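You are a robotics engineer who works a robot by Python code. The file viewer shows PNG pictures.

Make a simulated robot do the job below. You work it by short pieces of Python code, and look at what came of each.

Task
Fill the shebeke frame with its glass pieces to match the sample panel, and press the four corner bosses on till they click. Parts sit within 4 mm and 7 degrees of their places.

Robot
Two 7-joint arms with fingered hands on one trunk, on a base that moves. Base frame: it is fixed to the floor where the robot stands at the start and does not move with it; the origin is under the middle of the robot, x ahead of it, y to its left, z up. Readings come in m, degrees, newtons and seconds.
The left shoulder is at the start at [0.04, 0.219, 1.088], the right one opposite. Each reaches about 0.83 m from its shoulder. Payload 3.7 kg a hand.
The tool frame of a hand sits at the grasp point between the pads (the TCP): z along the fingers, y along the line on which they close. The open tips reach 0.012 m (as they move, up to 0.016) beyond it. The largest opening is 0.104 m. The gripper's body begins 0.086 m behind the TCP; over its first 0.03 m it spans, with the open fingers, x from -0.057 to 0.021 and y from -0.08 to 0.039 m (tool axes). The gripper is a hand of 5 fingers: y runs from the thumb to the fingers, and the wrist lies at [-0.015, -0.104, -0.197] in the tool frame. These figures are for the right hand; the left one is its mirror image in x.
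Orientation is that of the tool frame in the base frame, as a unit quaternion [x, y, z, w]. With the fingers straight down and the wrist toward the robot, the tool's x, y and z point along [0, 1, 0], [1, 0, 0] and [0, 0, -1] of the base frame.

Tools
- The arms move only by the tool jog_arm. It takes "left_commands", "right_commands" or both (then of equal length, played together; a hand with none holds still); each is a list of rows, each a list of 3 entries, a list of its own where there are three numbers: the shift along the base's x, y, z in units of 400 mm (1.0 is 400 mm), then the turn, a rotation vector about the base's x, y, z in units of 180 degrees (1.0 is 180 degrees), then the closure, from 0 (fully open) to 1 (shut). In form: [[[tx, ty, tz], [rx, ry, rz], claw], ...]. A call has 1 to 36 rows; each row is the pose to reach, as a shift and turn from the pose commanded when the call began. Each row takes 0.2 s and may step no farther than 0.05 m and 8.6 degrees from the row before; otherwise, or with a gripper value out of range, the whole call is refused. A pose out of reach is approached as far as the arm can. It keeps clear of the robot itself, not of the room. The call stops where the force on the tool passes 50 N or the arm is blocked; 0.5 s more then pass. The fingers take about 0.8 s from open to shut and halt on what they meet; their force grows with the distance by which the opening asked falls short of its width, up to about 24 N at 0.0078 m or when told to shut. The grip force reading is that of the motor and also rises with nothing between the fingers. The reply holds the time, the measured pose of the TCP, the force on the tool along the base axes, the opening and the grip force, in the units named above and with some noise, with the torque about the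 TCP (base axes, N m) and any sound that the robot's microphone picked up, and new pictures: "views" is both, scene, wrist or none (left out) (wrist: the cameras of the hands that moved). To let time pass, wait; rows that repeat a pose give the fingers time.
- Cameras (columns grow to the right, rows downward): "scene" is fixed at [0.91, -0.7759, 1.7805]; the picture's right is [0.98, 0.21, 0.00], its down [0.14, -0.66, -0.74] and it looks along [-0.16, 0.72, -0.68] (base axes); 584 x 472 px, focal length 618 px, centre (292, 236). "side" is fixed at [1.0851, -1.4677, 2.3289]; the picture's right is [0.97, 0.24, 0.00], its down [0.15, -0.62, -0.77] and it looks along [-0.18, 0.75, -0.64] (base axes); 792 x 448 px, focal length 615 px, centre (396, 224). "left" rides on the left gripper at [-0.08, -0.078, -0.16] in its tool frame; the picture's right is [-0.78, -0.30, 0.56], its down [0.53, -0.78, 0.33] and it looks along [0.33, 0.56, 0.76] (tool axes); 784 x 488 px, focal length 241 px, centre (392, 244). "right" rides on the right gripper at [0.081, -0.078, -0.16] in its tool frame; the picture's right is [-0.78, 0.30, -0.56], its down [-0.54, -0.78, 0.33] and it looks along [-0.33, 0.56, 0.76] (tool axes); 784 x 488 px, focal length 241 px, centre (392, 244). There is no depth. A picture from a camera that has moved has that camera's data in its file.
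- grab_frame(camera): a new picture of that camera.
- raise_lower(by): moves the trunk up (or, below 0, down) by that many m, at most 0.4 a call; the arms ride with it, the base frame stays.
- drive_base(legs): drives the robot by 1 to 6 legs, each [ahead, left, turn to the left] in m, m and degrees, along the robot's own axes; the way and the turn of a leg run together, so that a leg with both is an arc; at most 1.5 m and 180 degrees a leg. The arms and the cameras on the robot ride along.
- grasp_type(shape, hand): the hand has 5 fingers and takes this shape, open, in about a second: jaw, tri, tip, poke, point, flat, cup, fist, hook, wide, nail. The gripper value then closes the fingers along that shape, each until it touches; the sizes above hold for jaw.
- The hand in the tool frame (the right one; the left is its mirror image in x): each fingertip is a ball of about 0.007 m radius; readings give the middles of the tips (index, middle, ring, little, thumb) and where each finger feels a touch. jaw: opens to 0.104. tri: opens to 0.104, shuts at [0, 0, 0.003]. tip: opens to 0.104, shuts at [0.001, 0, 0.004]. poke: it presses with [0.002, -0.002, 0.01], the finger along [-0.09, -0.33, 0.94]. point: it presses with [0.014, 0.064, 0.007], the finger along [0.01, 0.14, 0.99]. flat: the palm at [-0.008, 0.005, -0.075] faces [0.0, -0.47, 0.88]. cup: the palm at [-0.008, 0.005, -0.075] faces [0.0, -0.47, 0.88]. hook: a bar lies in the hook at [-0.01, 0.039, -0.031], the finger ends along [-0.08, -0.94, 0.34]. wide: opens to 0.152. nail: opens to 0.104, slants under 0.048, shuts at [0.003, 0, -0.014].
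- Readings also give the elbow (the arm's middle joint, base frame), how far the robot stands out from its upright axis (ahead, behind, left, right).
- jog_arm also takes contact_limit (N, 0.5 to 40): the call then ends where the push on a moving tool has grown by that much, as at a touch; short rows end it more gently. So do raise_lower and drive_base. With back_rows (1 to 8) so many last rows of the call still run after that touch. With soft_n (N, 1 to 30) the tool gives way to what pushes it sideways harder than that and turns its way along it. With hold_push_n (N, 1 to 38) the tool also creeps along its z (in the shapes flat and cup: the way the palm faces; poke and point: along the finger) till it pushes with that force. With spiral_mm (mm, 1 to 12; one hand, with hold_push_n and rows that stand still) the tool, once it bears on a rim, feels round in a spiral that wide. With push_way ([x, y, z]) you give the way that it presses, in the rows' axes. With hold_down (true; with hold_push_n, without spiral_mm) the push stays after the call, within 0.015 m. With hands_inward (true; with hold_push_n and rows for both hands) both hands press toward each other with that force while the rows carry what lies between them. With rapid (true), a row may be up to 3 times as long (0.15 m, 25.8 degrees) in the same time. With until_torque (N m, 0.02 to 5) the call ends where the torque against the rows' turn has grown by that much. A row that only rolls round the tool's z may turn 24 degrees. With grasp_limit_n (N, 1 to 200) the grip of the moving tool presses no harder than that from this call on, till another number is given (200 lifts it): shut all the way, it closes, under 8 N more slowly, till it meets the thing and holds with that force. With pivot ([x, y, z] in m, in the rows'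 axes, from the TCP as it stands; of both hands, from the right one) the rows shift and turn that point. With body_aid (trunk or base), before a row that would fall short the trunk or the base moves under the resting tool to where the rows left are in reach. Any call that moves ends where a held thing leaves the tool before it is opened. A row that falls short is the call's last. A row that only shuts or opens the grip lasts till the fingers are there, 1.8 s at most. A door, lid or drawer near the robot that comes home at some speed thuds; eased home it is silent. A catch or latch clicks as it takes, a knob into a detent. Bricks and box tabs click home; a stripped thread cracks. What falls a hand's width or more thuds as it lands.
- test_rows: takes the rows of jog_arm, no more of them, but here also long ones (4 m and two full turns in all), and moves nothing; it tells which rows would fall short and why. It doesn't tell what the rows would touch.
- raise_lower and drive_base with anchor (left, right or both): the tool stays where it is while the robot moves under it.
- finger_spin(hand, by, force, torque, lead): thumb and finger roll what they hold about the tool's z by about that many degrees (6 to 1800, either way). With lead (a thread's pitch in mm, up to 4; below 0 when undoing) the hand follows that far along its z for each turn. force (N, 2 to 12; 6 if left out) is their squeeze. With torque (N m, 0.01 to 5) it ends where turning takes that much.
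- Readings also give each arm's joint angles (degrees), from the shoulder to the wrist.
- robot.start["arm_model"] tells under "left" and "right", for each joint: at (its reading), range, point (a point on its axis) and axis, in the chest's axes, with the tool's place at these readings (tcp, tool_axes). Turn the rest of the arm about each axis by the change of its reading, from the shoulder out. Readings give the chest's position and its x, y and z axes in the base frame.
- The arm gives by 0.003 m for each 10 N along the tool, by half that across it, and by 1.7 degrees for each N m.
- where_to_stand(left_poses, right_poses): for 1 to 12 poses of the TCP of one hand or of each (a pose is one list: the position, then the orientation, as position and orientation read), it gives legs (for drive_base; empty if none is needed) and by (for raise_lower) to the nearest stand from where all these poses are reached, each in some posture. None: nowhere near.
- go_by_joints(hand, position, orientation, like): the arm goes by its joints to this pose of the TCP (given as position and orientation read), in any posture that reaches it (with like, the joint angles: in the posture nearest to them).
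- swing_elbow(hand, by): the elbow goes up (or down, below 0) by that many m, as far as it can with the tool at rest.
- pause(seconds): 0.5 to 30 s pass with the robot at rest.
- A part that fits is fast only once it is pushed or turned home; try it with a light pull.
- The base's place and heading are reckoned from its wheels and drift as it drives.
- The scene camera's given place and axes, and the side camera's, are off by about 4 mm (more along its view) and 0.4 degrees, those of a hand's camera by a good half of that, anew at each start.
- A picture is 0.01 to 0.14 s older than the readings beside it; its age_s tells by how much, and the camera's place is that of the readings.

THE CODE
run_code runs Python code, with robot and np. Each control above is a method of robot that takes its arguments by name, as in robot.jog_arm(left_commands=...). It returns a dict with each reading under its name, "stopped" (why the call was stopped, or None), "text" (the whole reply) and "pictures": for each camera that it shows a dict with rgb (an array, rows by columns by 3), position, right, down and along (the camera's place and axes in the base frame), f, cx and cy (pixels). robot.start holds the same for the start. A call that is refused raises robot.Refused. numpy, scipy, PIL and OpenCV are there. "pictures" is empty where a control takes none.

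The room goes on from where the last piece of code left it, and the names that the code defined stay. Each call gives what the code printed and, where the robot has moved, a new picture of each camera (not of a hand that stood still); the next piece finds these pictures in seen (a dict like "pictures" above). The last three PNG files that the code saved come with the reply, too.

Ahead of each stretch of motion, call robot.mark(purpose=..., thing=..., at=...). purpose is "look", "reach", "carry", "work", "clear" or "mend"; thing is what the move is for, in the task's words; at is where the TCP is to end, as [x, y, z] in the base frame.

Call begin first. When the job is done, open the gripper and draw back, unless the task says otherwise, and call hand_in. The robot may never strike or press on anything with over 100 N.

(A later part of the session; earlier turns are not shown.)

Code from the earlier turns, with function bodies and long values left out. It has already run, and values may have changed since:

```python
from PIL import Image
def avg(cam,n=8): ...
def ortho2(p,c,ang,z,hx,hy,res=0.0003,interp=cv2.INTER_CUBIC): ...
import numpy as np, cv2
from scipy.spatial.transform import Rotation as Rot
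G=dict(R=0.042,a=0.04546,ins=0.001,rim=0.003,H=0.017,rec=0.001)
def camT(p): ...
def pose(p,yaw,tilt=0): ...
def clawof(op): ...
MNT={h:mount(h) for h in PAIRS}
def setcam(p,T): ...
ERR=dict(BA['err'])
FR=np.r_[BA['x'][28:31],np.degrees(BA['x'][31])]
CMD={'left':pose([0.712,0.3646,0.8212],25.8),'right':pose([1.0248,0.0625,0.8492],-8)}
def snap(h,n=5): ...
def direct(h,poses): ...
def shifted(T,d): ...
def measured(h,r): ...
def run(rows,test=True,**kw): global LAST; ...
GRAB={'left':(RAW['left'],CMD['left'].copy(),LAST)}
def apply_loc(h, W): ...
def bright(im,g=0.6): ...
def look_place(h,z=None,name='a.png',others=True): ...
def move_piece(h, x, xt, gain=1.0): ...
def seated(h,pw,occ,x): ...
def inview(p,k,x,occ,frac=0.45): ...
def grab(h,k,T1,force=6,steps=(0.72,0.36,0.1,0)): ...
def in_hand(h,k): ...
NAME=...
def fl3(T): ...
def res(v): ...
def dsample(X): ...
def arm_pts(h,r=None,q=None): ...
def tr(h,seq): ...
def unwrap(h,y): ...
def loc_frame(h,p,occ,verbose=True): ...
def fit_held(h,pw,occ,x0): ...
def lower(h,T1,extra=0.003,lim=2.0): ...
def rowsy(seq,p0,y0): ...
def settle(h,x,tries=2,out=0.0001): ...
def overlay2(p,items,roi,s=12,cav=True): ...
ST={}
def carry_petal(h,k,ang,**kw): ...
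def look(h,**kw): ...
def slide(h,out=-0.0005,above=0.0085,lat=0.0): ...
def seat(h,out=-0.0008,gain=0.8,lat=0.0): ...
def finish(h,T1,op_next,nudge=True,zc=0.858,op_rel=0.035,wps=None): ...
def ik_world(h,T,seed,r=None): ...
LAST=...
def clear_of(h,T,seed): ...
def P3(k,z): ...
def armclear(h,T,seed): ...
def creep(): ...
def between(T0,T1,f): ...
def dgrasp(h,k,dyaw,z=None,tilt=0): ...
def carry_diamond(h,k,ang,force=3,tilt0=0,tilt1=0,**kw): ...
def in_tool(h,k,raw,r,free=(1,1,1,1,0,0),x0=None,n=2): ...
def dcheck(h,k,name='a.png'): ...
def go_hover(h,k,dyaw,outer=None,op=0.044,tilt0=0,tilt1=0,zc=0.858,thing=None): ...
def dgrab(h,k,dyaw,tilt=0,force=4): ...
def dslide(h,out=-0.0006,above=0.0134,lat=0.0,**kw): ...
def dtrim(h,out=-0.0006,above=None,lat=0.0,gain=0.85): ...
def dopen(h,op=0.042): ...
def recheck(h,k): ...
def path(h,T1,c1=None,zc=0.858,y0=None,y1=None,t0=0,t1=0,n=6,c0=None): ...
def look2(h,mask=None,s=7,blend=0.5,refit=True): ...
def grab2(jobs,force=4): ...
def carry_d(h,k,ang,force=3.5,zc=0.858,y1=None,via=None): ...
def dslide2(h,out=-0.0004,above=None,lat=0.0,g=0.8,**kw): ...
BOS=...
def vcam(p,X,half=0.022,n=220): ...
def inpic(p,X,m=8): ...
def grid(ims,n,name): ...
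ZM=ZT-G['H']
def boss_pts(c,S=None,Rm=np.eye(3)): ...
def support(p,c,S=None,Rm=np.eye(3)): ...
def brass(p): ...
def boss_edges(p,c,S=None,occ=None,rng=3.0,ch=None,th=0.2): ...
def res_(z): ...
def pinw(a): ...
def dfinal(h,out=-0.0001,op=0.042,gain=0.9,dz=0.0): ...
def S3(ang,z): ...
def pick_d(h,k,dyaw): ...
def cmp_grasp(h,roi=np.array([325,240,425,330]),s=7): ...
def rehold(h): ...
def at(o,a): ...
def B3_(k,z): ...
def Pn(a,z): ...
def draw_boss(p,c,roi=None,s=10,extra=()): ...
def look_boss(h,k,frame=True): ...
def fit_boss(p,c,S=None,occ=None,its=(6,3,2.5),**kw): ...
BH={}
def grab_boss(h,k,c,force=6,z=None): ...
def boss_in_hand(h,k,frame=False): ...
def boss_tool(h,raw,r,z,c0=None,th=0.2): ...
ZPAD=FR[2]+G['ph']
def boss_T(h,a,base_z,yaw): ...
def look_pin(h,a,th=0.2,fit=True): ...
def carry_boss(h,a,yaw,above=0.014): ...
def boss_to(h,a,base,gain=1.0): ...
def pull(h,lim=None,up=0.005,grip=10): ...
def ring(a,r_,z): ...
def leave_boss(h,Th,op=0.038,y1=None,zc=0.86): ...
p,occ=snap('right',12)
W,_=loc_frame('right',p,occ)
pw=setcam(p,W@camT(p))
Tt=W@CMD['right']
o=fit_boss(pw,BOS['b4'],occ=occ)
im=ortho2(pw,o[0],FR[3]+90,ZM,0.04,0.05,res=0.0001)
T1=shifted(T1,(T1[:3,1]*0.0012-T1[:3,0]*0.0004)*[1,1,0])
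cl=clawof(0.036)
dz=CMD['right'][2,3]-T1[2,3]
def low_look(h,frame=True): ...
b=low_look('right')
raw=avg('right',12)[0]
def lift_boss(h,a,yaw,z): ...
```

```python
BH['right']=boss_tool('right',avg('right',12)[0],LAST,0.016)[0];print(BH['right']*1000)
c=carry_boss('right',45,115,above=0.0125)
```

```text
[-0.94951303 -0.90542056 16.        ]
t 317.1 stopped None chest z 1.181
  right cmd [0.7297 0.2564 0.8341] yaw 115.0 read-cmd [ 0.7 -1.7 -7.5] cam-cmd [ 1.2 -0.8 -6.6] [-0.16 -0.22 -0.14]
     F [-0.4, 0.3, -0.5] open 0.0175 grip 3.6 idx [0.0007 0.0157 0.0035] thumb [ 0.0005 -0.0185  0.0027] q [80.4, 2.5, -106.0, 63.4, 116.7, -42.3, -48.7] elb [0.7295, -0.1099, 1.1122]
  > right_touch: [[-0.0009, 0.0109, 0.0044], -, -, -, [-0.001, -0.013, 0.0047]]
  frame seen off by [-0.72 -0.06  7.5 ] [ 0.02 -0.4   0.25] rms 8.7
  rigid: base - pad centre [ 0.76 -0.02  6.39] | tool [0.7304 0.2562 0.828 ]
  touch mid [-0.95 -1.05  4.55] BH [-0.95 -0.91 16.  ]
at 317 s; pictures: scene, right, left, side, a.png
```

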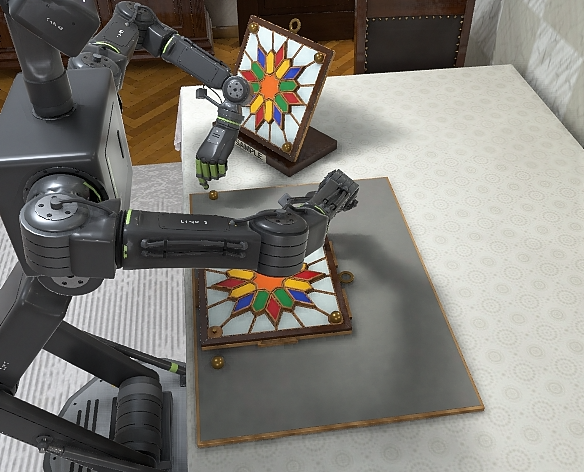

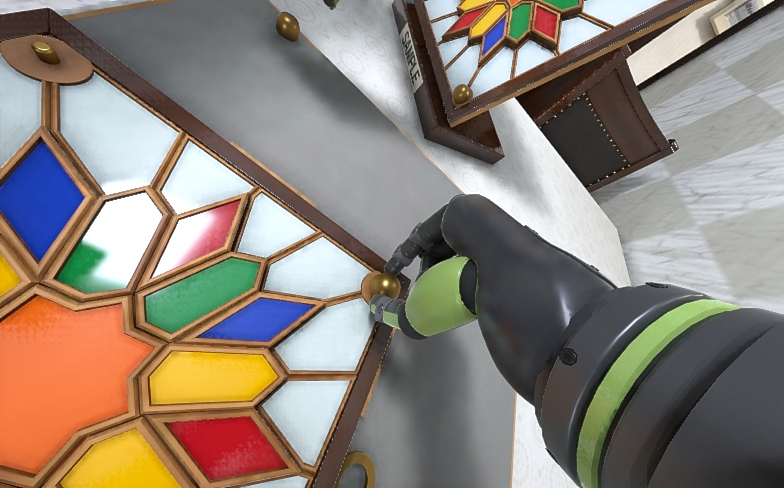

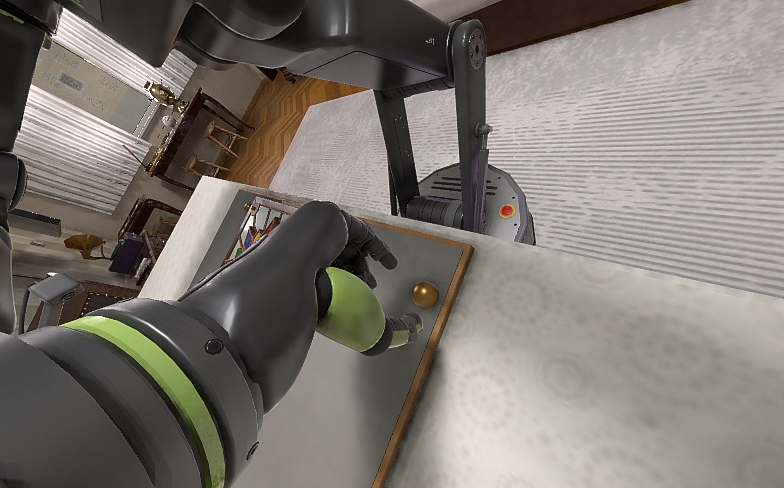

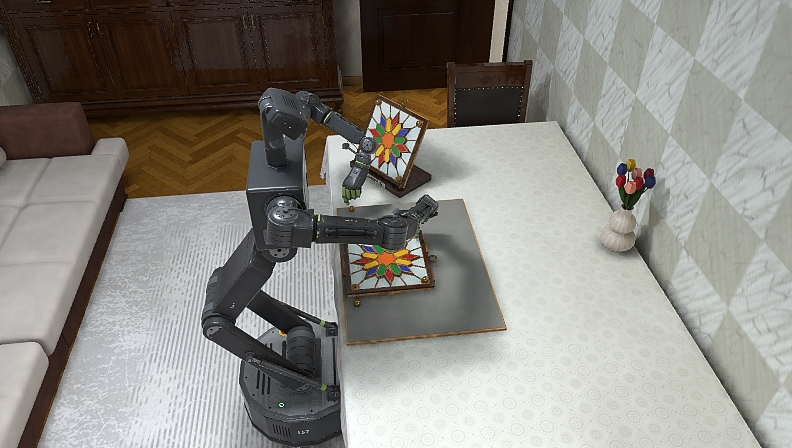

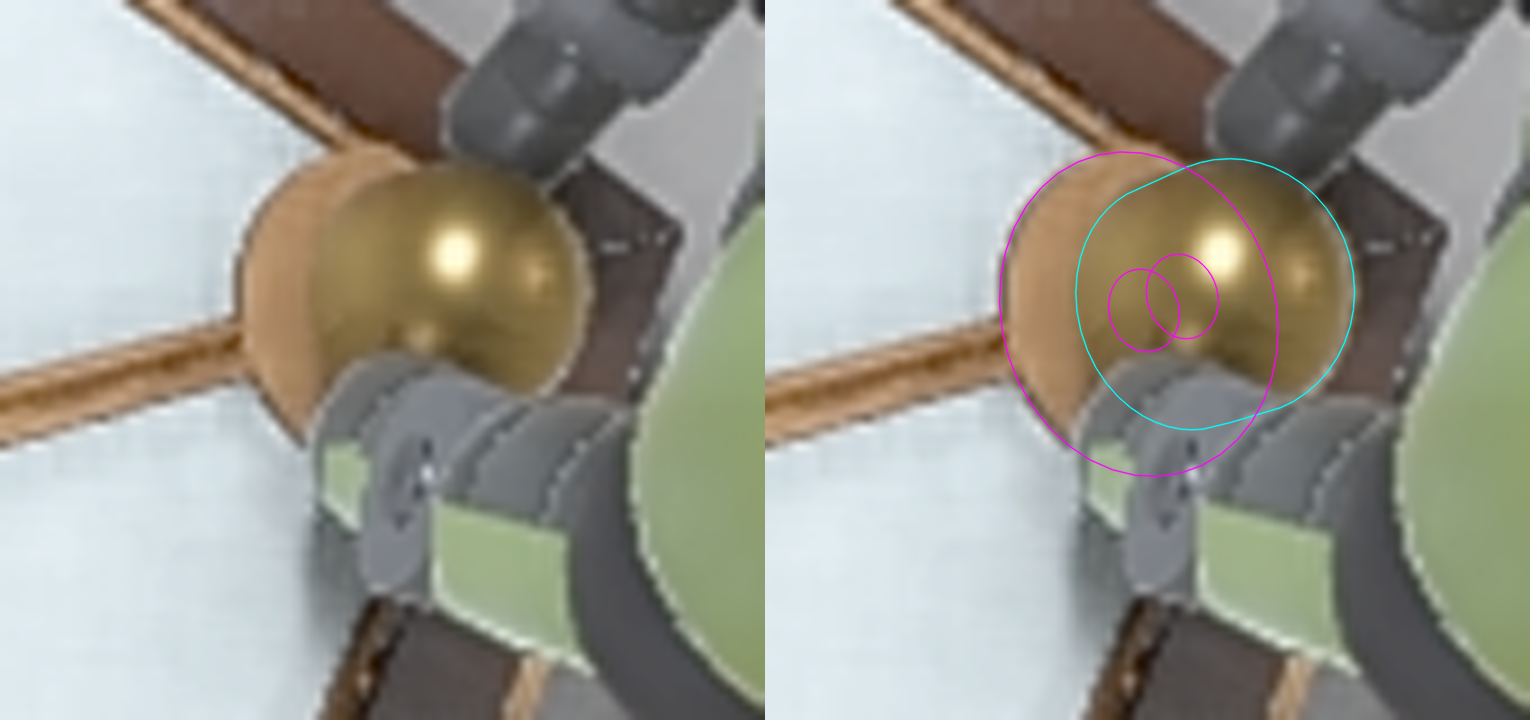

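```python
import inspect
o=look_pin('right',45)
print(o)
print(LAST['text'])
```

```text
frame seen off by [-0.04 -0.22  1.01] [0.   0.11 0.19] rms 8.3
  rigid: base - pad centre [0.75 0.07 5.56] | tool [0.7304 0.2565 0.8272]
  touch mid [-0.95 -1.05  4.55] BH [-0.95 -0.91 16.  ]
[0.73165285 0.2560341  0.81115514]
time: 317.1
left_position: [0.4484, 0.3718, 0.8449]
left_orientation: [0.985, -0.175, 0.004, 0.005]
left_ft_force: [0.0, 0.0, -0.4]
left_ft_torque: [-0.01, -0.01, 0.0]
left_opening: 0.0403
left_gripper_force: 0.1
left_shape: tip
left_fingertips: [[-0.0005, 0.0281, 0.0035], [0.0092, -0.0036, -0.0482], [0.0253, -0.0076, -0.0562], [0.0361, -0.0082, -0.0626], [0.0005, -0.0272, 0.0024]]
left_joint angles: [69.7, 83.3, -95.6, 113.7, 115.1, -75.9, -109.8]
left_elbow: [0.2295, 0.5035, 1.1529]
right_position: [0.7304, 0.2547, 0.8266]
right_orientation: [-0.216, 0.976, -0.002, 0.002]
right_ft_force: [-0.4, 0.3, -0.5]
right_ft_torque: [0.02, -0.01, -0.02]
right_opening: 0.0175
right_gripper_force: 3.6
right_shape: tip
right_fingertips: [[0.0007, 0.0157, 0.0035], [-0.0089, -0.0033, -0.0551], [-0.0242, -0.0044, -0.0622], [-0.0359, -0.0065, -0.0669], [0.0005, -0.0185, 0.0027]]
right_touch: [[-0.0009, 0.0109, 0.0044], -, -, -, [-0.001, -0.013, 0.0047]]
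right_joint angles: [80.4, 2.5, -106.0, 63.4, 116.7, -42.3, -48.7]
right_elbow: [0.7295, -0.1099, 1.1122]
right joints allow a turn about the tool's z of: [20.0, -40.0]
trunk travel left (down, up): [-0.408, 0.064]
robot x, y, heading: [0.3269, -0.026, 20.0]
stands out: [0.556, 0.336, 0.599, 0.285]
chest position: [0.3277, -0.0233, 1.181]
chest axes: [[0.9393, 0.3432, -0.002], [-0.3432, 0.9393, -0.0023], [0.0011, 0.0028, 1.0]]
at 317 s; pictures: a.png
```

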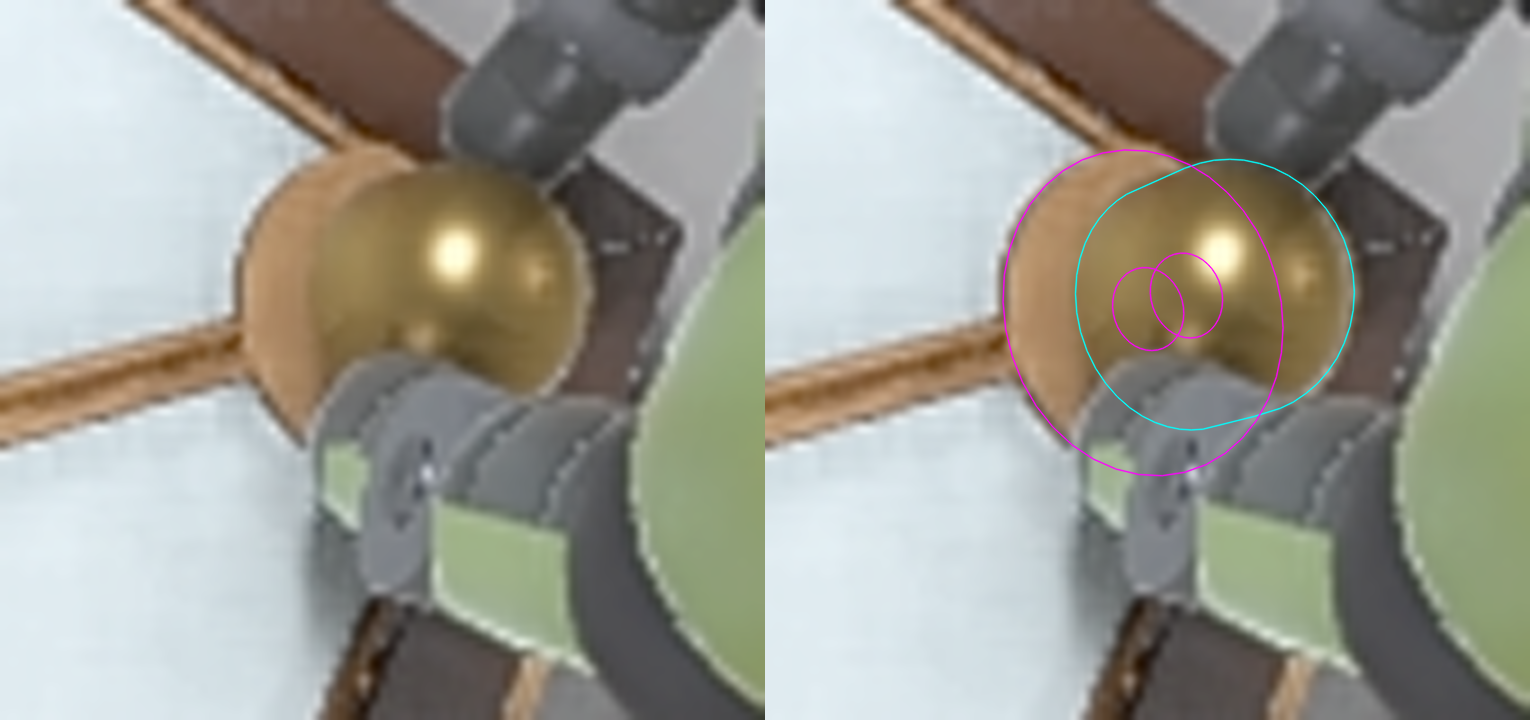

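```python
h='right';a=45
T0=CMD[h].copy();T1=boss_to(h,a,0.0,gain=0.6);dz=T0[2,3]-T1[2,3];print('dz',dz,np.round((T1[:3,3]-T0[:3,3])*1000,2))
robot.mark(purpose='carry',thing=NAME['b'],at=fl3(T1))
zs=list(np.arange(dz-0.0013,-0.0026,-0.0013))
r=run(direct(h,[(shifted(T1,[0,0,z]),1) for z in zs]),contact_limit=2.5)
if r['stopped']:
    Tm=CMD[h].copy();CMD[h]=T1.copy();CMD[h][2,3]=Tm[2,3]
print(r['stopped'],[l for l in r['text'].split('\n') if 'heard' in l])
o=look_pin(h,a)
```

```text
dz 0.005550124140854096 [-0.42 -0.05 -5.55]
t 318.9 stopped stopped in row 6 (right hand): the force on the tool changed by as much as was asked; the commanded pose now lies on the row's line, as far along as the tool got chest z 1.1809
  right cmd [0.7303 0.2555 0.8238] yaw 115.0 read-cmd [-0.4 -0.3  0.5] cam-cmd [ 0.4  0.3 -0.5] [-0.04  0.1  -0.01]
     F [-0.1, -1.8, 1.7] open 0.0167 grip 3.5 idx [0.0005 0.0156 0.0038] thumb [ 0.0008 -0.0167  0.0026] q [79.7, 2.4, -105.8, 62.9, 116.3, -42.3, -49.0] elb [0.728, -0.1039, 1.1131]
  > right_touch: [[-0.0009, 0.0114, 0.0027], -, -, -, [-0.001, -0.0113, 0.0054]]
  > stopped in row 6 (right hand): the force on the tool changed by as much as was asked; the commanded pose now lies on the row's line, as far along as the tool got
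stopped in row 6 (right hand): the force on the tool changed by as much as was asked; the commanded pose now lies on the row's line, as far along as the tool got []
  frame seen off by [-0.18 -0.06  0.99] [-0.01  0.03  0.24] rms 8.7
  rigid: base - pad centre [0.4  0.1  1.61] | tool [0.73   0.2565 0.8232]
  touch mid [-0.95  0.05  4.05] BH [-0.95 -0.91 16.  ]
at 319 s; pictures: scene, right, side, a.png
```

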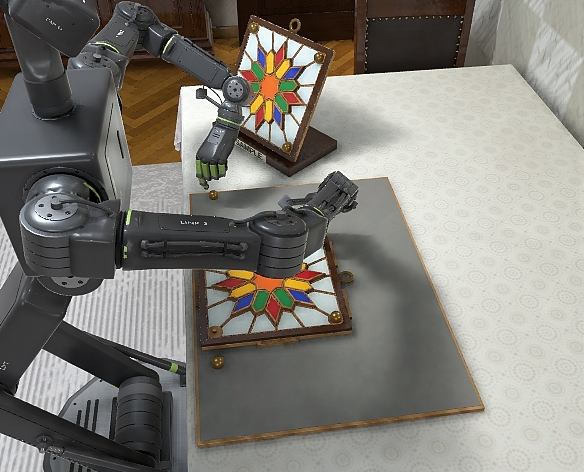

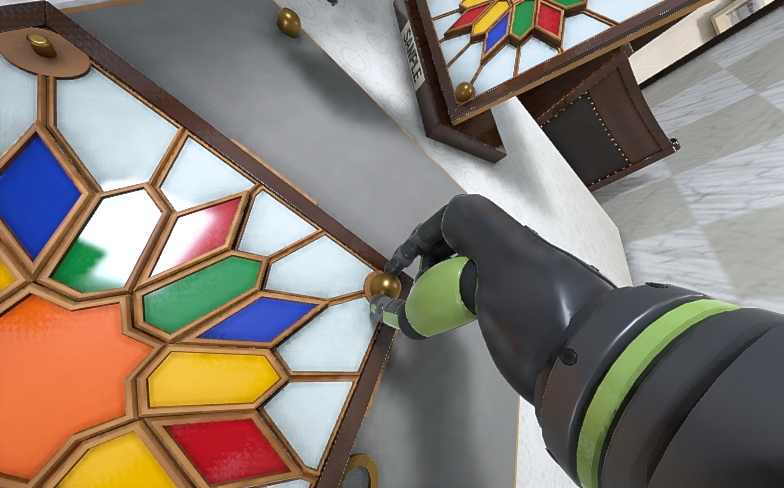

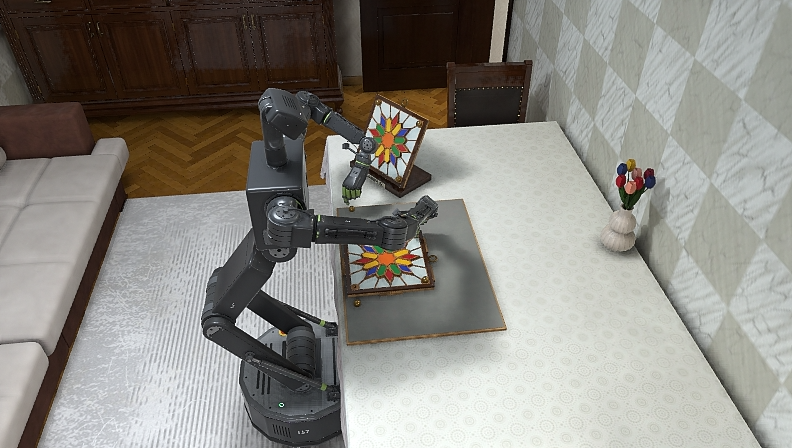

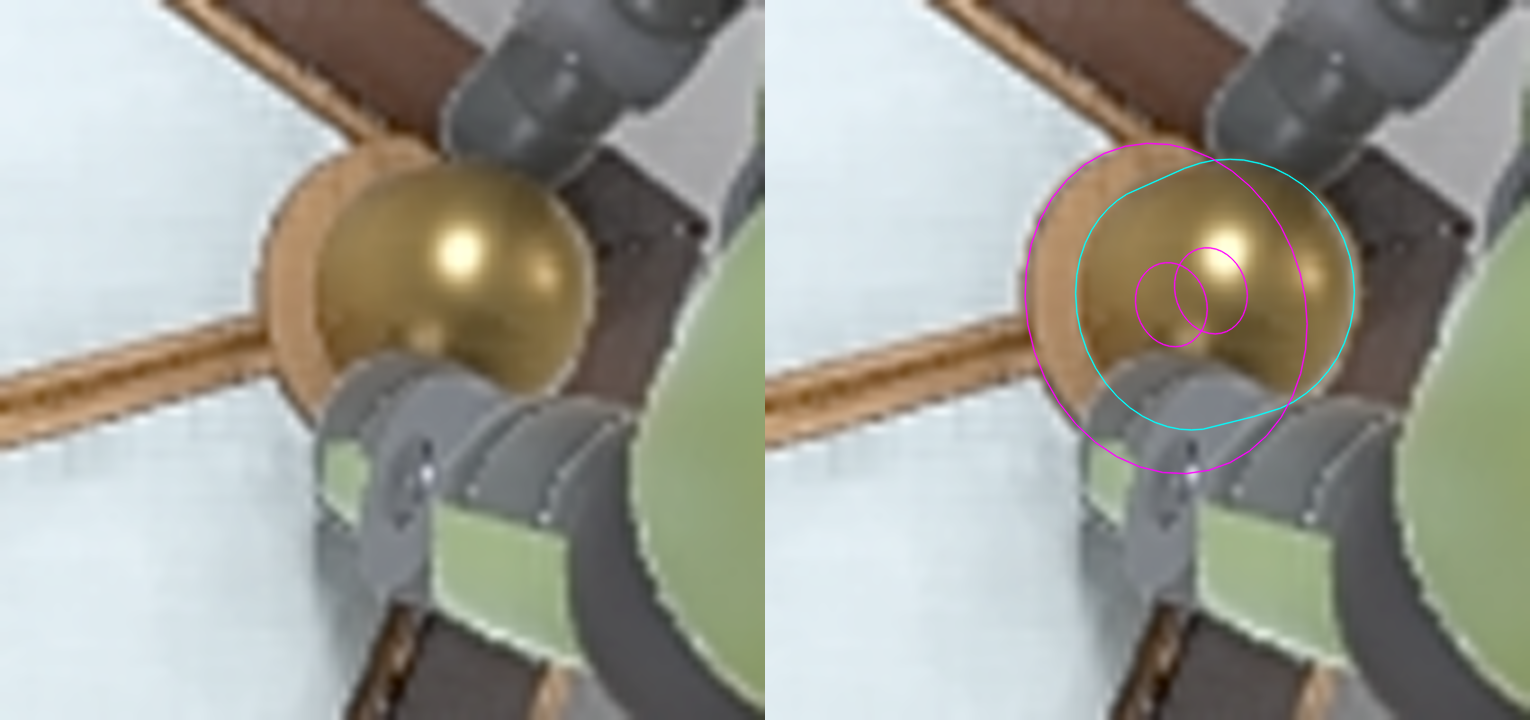

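```python
robot.mark(purpose='work',thing=NAME['b'],at=fl3(shifted(CMD[h],[0,0,-0.002])))
r=run(direct(h,[(CMD[h],1)]*5),grasp_limit_n=9,hold_push_n=8)
print(r['stopped'],[l for l in r['text'].split('\n') if 'heard' in l])
o=look_pin(h,a)
```

```text
t 320.2 stopped None chest z 1.1802
  right cmd [0.7297 0.255  0.8219] yaw 114.9 read-cmd [ 0.5 -0.1 -0. ] cam-cmd [-0.5  0.1  0. ] [0.06 0.07 0.08]
     F [-2.0, -3.0, 6.2] open 0.0172 grip 9.3 idx [-0.0005  0.0152  0.0037] thumb [ 0.0008 -0.0167  0.0026] q [79.2, 2.1, -105.6, 62.2, 116.2, -42.5, -49.4] elb [0.7262, -0.1024, 1.1075]
  > right_touch: [[0.0001, 0.013, 0.004], -, -, -, [0.0001, -0.0115, 0.0033]]
  > heard: snap
None ['heard: snap']
  frame seen off by [-0.44 -1.57  2.62] [-0.02 -0.62  0.14] rms 8.9
  rigid: base - pad centre [ 0.45  0.13 -0.7 ] | tool [0.7301 0.2564 0.8209]
  touch mid [0.1  0.75 3.65] BH [-0.95 -0.91 16.  ]
at 320 s; pictures: scene, side, a.png
```

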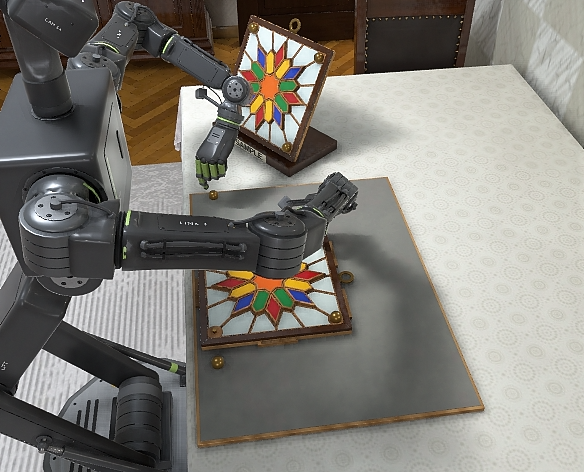

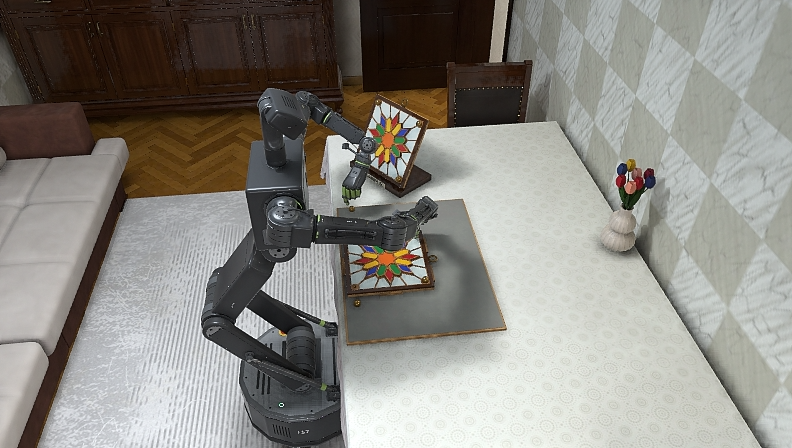

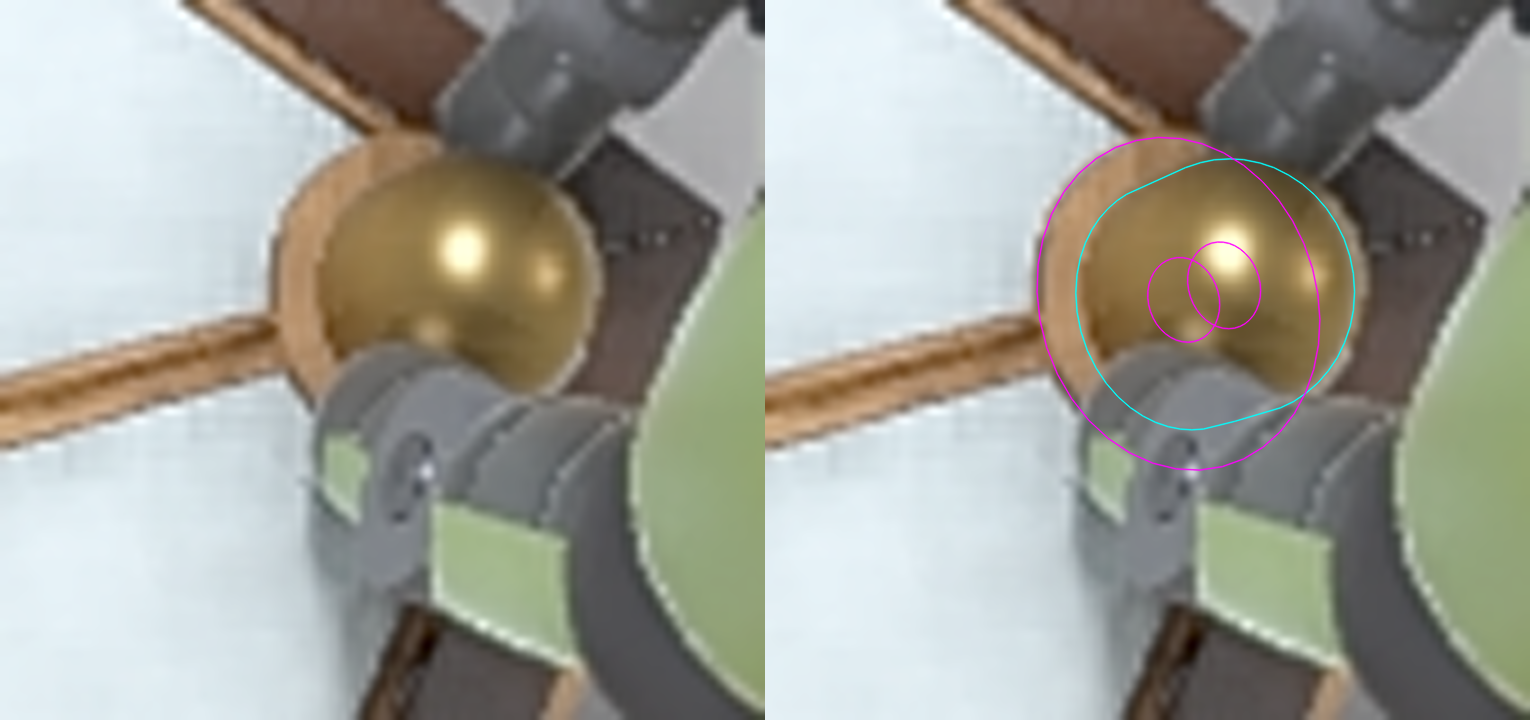

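```python
robot.mark(purpose='work',thing=NAME['b'],at=fl3(shifted(CMD[h],[0,0,0.004])))
r=pull(h,up=0.005,grip=6)
print(r['stopped'],[l for l in r['text'].split('\n') if 'heard' in l])
o=look_pin(h,a)
Image.fromarray(draw_boss(ST[h][1],np.r_[pinw(a)[:2],ZPAD],extra=[ring(a,G['pr'],ZPAD)])).save('b.png')
```

```text
t 321.5 stopped None chest z 1.1809
  right cmd [0.7301 0.2564 0.8259] yaw 114.9 read-cmd [-1.1 -1.2 -3. ] cam-cmd [-0.2 -0.9 -3.7] [0.21 0.14 0.13]
     F [-2.5, -2.2, 1.4] open 0.0173 grip 6.0 idx [0.0003 0.0159 0.0028] thumb [ 0.0008 -0.0167  0.0026] q [79.3, 2.4, -105.3, 62.6, 116.2, -42.6, -49.5] elb [0.7291, -0.1076, 1.1103]
  > right_touch: [[-0.0004, 0.0111, 0.0053], -, -, -, [-0.0014, -0.0122, 0.0049]]
None []
  frame seen off by [ 0.08 -0.04  4.32] [-0.2  -0.45 -0.23] rms 9.9
  rigid: base - pad centre [-0.12  0.23  0.45] | tool [0.7296 0.2566 0.8221]
  touch mid [-0.9  -0.55  5.1 ] BH [-0.95 -0.91 16.  ]
at 322 s; pictures: scene, side, a.png, b.png
```

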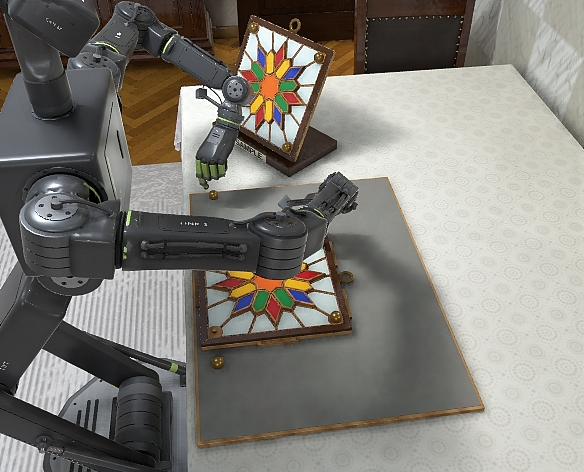

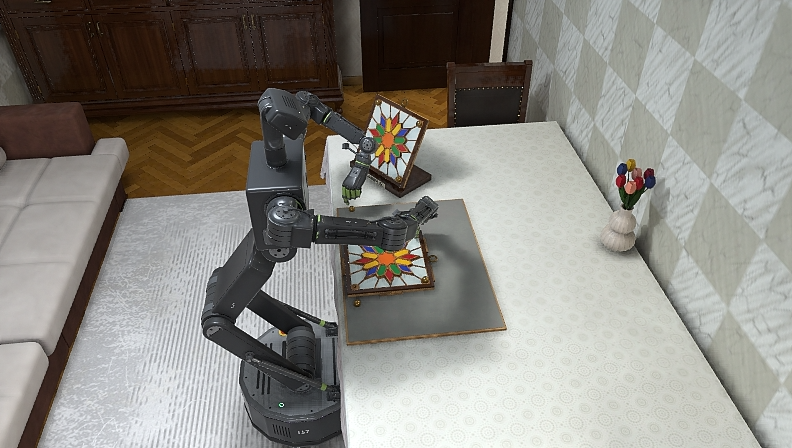

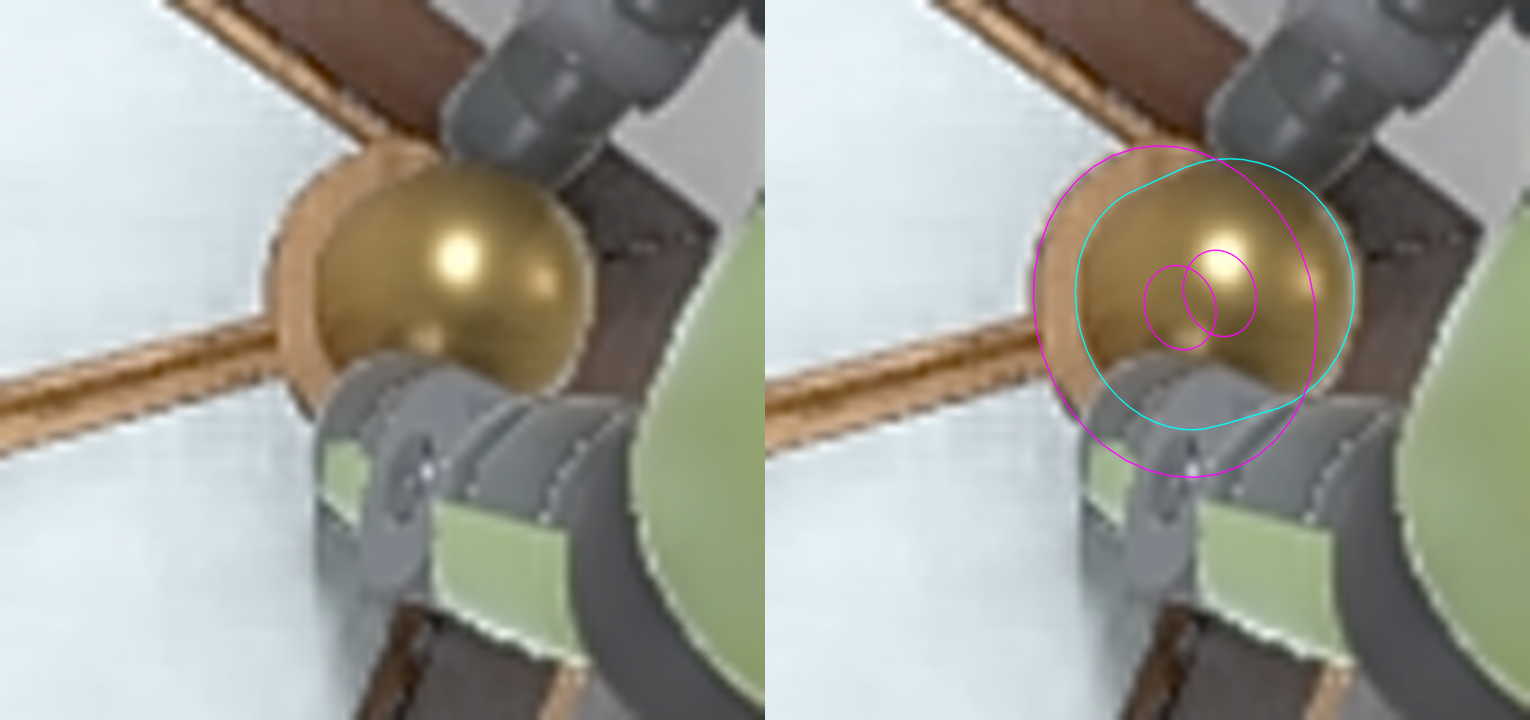

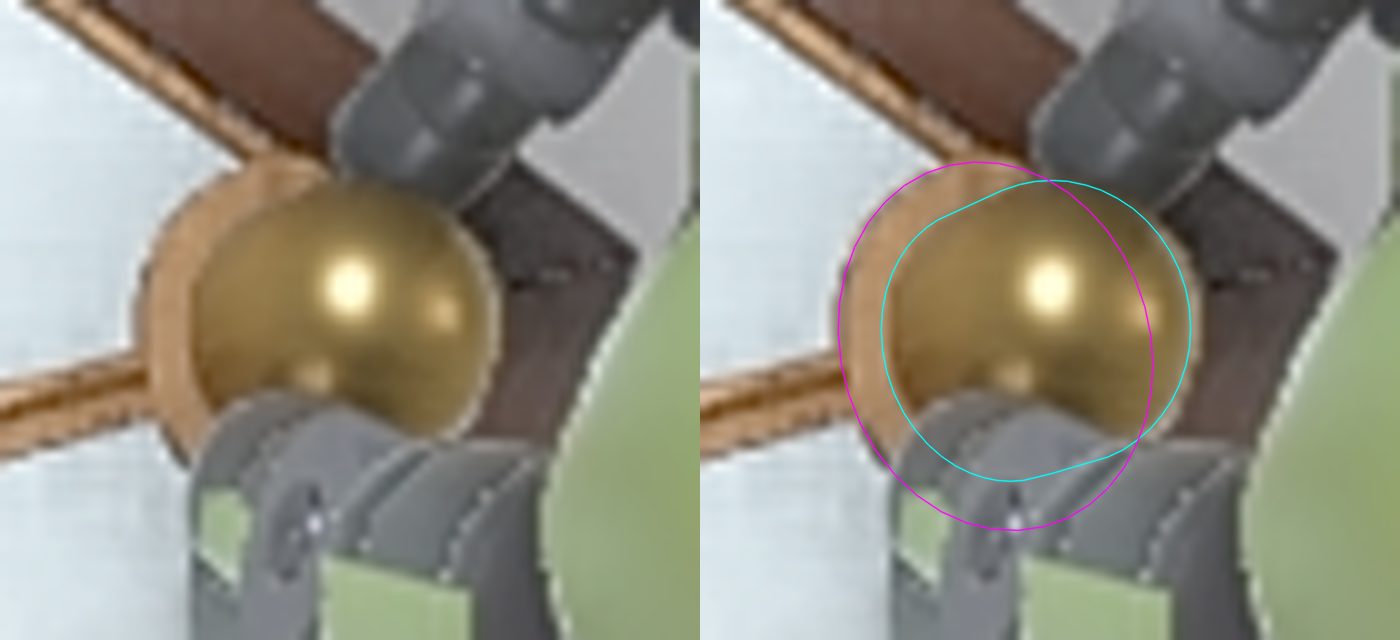

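```python
r=pull(h,lim=4,up=0.005,grip=6)
print(r['stopped'],[l for l in r['text'].split('\n') if 'heard' in l])
try:
    o=look_pin(h,a)
except Exception as e: print('exc',e)
Image.fromarray(draw_boss(ST[h][1],np.r_[pinw(a)[:2],ZPAD],extra=[ring(a,G['pr'],ZPAD)])).save('b.png')
```

```text
t 322.9 stopped None chest z 1.1809
  right cmd [0.7296 0.2566 0.8271] yaw 115.1 read-cmd [ 1.2 -1.8  1.2] cam-cmd [ 0.5 -1.3  1.1] [ 0.27  0.17 -0.14]
     F [-1.5, -0.9, -0.6] open 0.0171 grip 6.0 idx [-0.0003  0.0136  0.0023] thumb [ 0.0026 -0.015   0.0025] q [79.8, 2.9, -105.1, 63.5, 116.0, -42.6, -48.8] elb [0.7317, -0.1105, 1.1114]
  > right_touch: [[-0.0007, 0.0095, 0.0068], -, -, -, [-0.0007, -0.0101, 0.0056]]
None []
  frame seen off by [-0.06  0.07  2.07] [ 0.08 -0.83  0.09] rms 8.6
  rigid: base - pad centre [ 0.28 -0.11  5.37] | tool [0.7299 0.2561 0.827 ]
  touch mid [-0.7 -0.3  6.2] BH [-0.95 -0.91 16.  ]
at 323 s; pictures: scene, right, side, a.png, b.png
```

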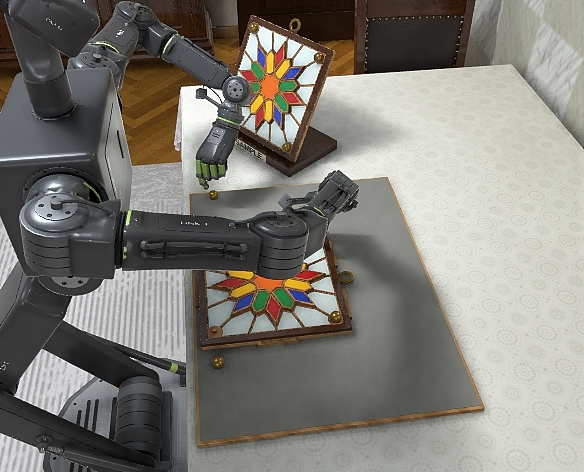

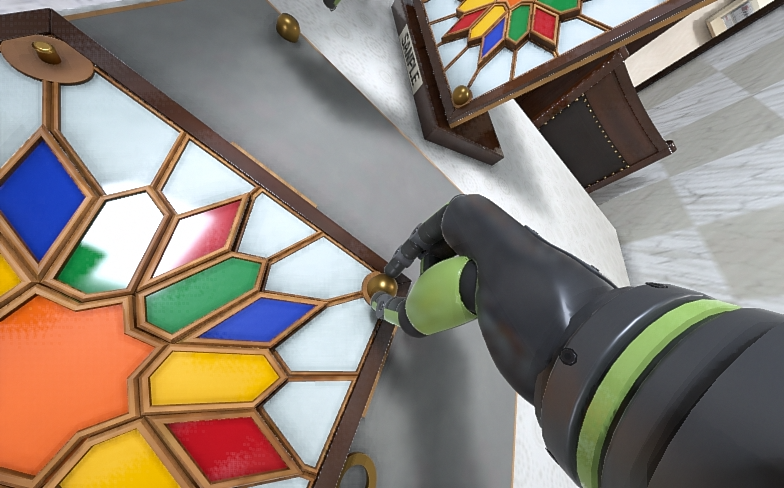

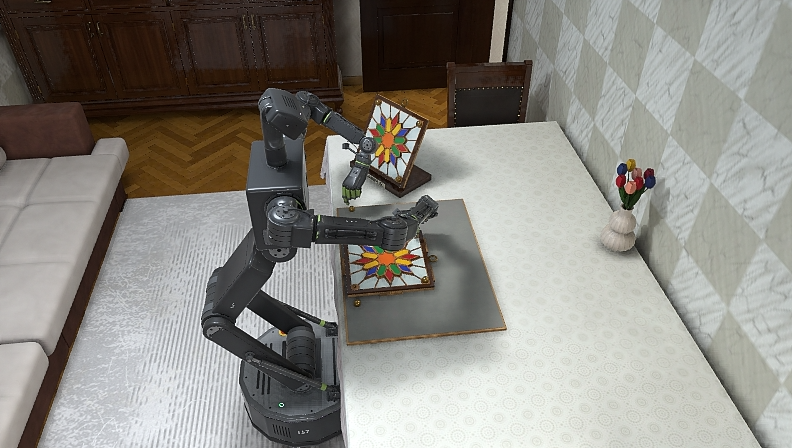

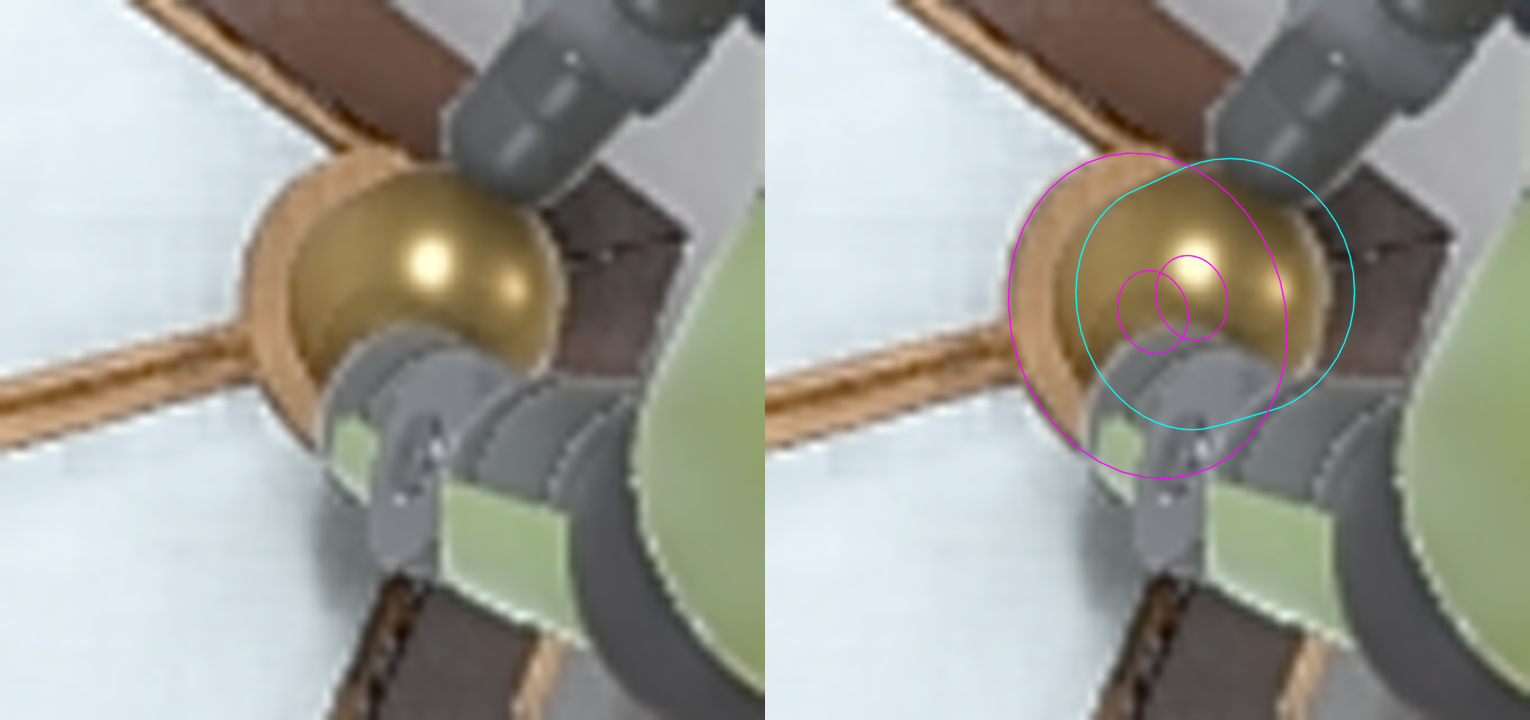

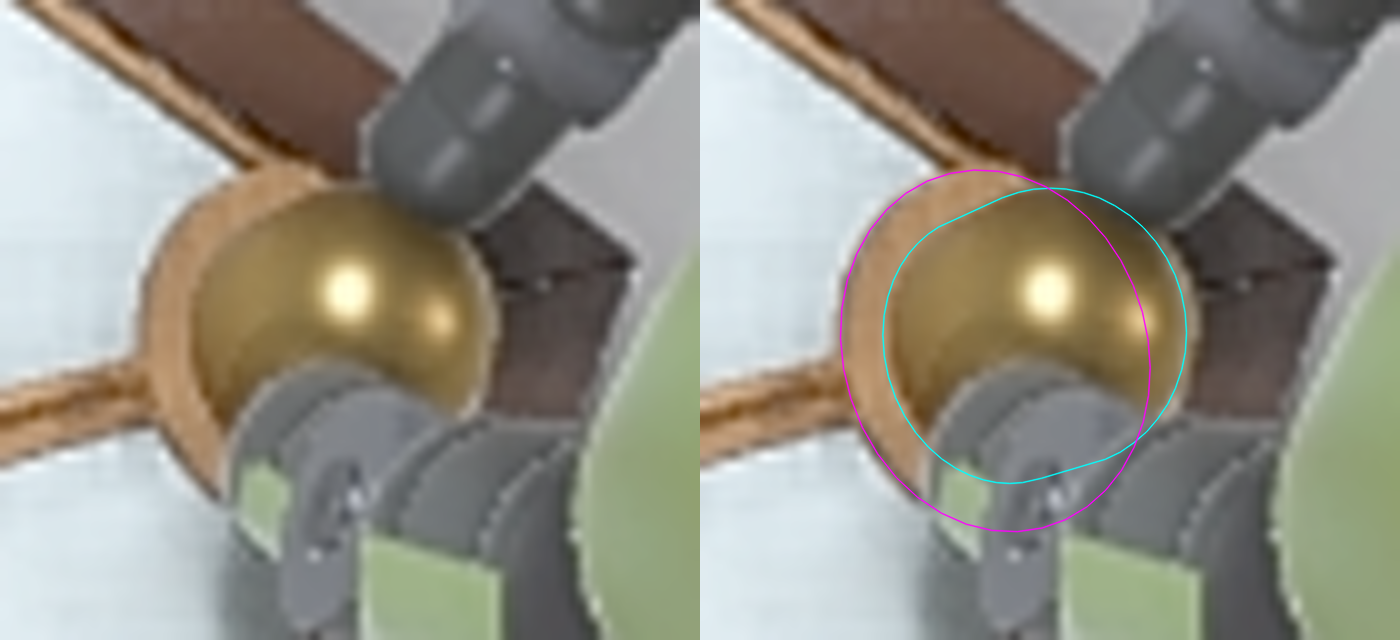

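```python
CMD['left']=measured('left',LAST);print(np.round(CMD['left'],4))
def longrows(h,poses):
    T0=CMD[h];rows=[]
    for T in poses:
        rv=Rot.from_matrix(T[:3,:3]@T0[:3,:3].T).as_rotvec()/np.pi
        rows.append([list((T[:3,3]-T0[:3,3])/0.4),list(rv),0.6])
    return rows
pw=pinw(-135);b2=BOS['b2']
for yaw in (0,20,45,70,90,115,140,160,180,200):
    P=[shifted(CMD['right'],[0,0,0.04]),pose([0.68,0.07,0.87],(115+yaw)/2),pose([b2[0],b2[1],0.86],yaw),pose([b2[0],b2[1],0.802],yaw),pose([b2[0],b2[1],0.86],yaw),pose([pw[0],pw[1],0.86],yaw),pose([pw[0],pw[1],0.818],yaw)]
    print('R',yaw,robot.test_rows(right_commands=longrows('right',P))['text'][:330])
for yaw in (-47,-70,-90,-110,-130):
    Rr=[shifted(CMD['right'],[0,0,0.04]),pose([0.82,-0.05,0.9],90),pose([0.82,-0.36,0.93],60)]
    Rr+= [Rr[-1]]*6
    L=[CMD['left']]*3+[pose([0.53,0.13,0.87],(-110+yaw)/2),pose([b2[0],b2[1],0.86],yaw),pose([b2[0],b2[1],0.802],yaw),pose([b2[0],b2[1],0.86],yaw),pose([pw[0],pw[1],0.86],yaw),pose([pw[0],pw[1],0.818],yaw)]
    print('L',yaw,robot.test_rows(right_commands=longrows('right',Rr),left_commands=longrows('left',L))['text'][:330])
```

```text
[[ 0.9383 -0.3457  0.007   0.4482]
 [-0.3457 -0.9383 -0.0104  0.3715]
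 [ 0.0102  0.0074 -0.9999  0.8449]
 [ 0.      0.      0.      1.    ]]
R 0 right hand would fall short: row 3, 4, 5, 6, 7 (row 3: joint 4 at its end (1 is at the shoulder); short by 0.125 m and 36.0 degrees; the last pose is in reach with the trunk moved by 0.05 m; with body_aid the robot looks for a place from which the rows are in reach)
right fingertips at the last pose, as now bent (base frame): [[
R 20 right hand would fall short: row 3, 4, 5, 6, 7 (row 3: joint 4 at its end (1 is at the shoulder); short by 0.12 m and 29.0 degrees; the last pose is in reach with the trunk moved by 0.05 m; with body_aid the robot looks for a place from which the rows are in reach)
right fingertips at the last pose, as now bent (base frame): [[0
R 45 right hand would fall short: row 3, 4, 5, 6, 7 (row 3: joint 4 at its end (1 is at the shoulder); short by 0.101 m and 18.0 degrees; the last pose is in reach with the trunk moved by 0.05 m; with body_aid the robot looks for a place from which the rows are in reach)
right fingertips at the last pose, as now bent (base frame): [[
R 70 right hand would fall short: row 3, 4, 5, 6, 7 (row 3: joint 4 at its end (1 is at the shoulder); short by 0.066 m and 8.0 degrees; the last pose is in reach with the trunk moved by 0.05 m; with body_aid the robot looks for a place from which the rows are in reach)
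right fingertips at the last pose, as now bent (base frame): [[0
R 90 right hand would fall short: row 3, 5, 6 (row 3: joint 4 at its end (1 is at the shoulder); short by 0.008 m and 1.0 degrees; another posture of the arm reaches the last pose; with body_aid the robot looks for a place from which the rows are in reach)
right fingertips at the last pose, as now bent (base frame): [[0.589, -0.046, 
R 115 every row is in reach
right fingertips at the last pose, as now bent (base frame): [[0.583, -0.047, 0.823], [0.598, -0.058, 0.884], [0.614, -0.053, 0.892], [0.625, -0.049, 0.896], [0.595, -0.074, 0.823]]
R 140 every row is in reach
right fingertips at the last pose, as now bent (base frame): [[0.579, -0.051, 0.823], [0.597, -0.054, 0.884], [0.609, -0.043, 0.892], [0.617, -0.035, 0.896], [0.6, -0.07, 0.823]]
R 160 every row is in reach
right fingertips at the last pose, as now bent (base frame): [[0.576, -0.055, 0.823], [0.595, -0.052, 0.884], [0.602, -0.038, 0.892], [0.607, -0.027, 0.896], [0.603, -0.066, 0.823]]
R 180 every row is in reach
right fingertips at the last pose, as now bent (base frame): [[0.575, -0.06, 0.823], [0.592, -0.051, 0.884], [0.594, -0.035, 0.892], [0.595, -0.023, 0.896], [0.604, -0.061, 0.823]]
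R 200 every row is in reach
right fingertips at the last pose, as now bent (base frame): [[0.576, -0.064, 0.823], [0.588, -0.051, 0.884], [0.585, -0.035, 0.892], [0.582, -0.023, 0.896], [0.604, -0.055, 0.823]]
L -47 every row is in reach
left fingertips at the last pose, as now bent (base frame): [[0.609, -0.081, 0.814], [0.593, -0.051, 0.866], [0.603, -0.038, 0.874], [0.61, -0.03, 0.88], [0.57, -0.04, 0.815]]
right fingertips at the last pose, as now bent (base frame): [[0.828, -0.349, 0.935], [0.827, -0.368, 0.996], [0.84, -0.377, 1.004],
L -70 every row is in reach
left fingertips at the last pose, as now bent (base frame): [[0.599, -0.086, 0.814], [0.596, -0.053, 0.866], [0.61, -0.045, 0.874], [0.62, -0.04, 0.88], [0.58, -0.034, 0.815]]
right fingertips at the last pose, as now bent (base frame): [[0.828, -0.349, 0.935], [0.827, -0.368, 0.996], [0.84, -0.377, 1.004],
L -90 every row is in reach
left fingertips at the last pose, as now bent (base frame): [[0.589, -0.088, 0.814], [0.598, -0.056, 0.866], [0.614, -0.053, 0.874], [0.625, -0.052, 0.88], [0.589, -0.032, 0.815]]
right fingertips at the last pose, as now bent (base frame): [[0.828, -0.349, 0.935], [0.827, -0.368, 0.996], [0.84, -0.377, 1.0
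L -110 every row is in reach
left fingertips at the last pose, as now bent (base frame): [[0.58, -0.086, 0.814], [0.599, -0.059, 0.866], [0.615, -0.062, 0.874], [0.626, -0.065, 0.88], [0.599, -0.034, 0.815]]
right fingertips at the last pose, as now bent (base frame): [[0.828, -0.349, 0.935], [0.827, -0.368, 0.996], [0.84, -0.377, 1.00
L -130 every row is in reach
left fingertips at the last pose, as now bent (base frame): [[0.571, -0.082, 0.814], [0.599, -0.063, 0.866], [0.613, -0.071, 0.874], [0.622, -0.077, 0.88], [0.607, -0.039, 0.815]]
right fingertips at the last pose, as now bent (base frame): [[0.828, -0.349, 0.935], [0.827, -0.368, 0.996], [0.84, -0.377, 1.0
at 323 s; pictures: scene, side
```

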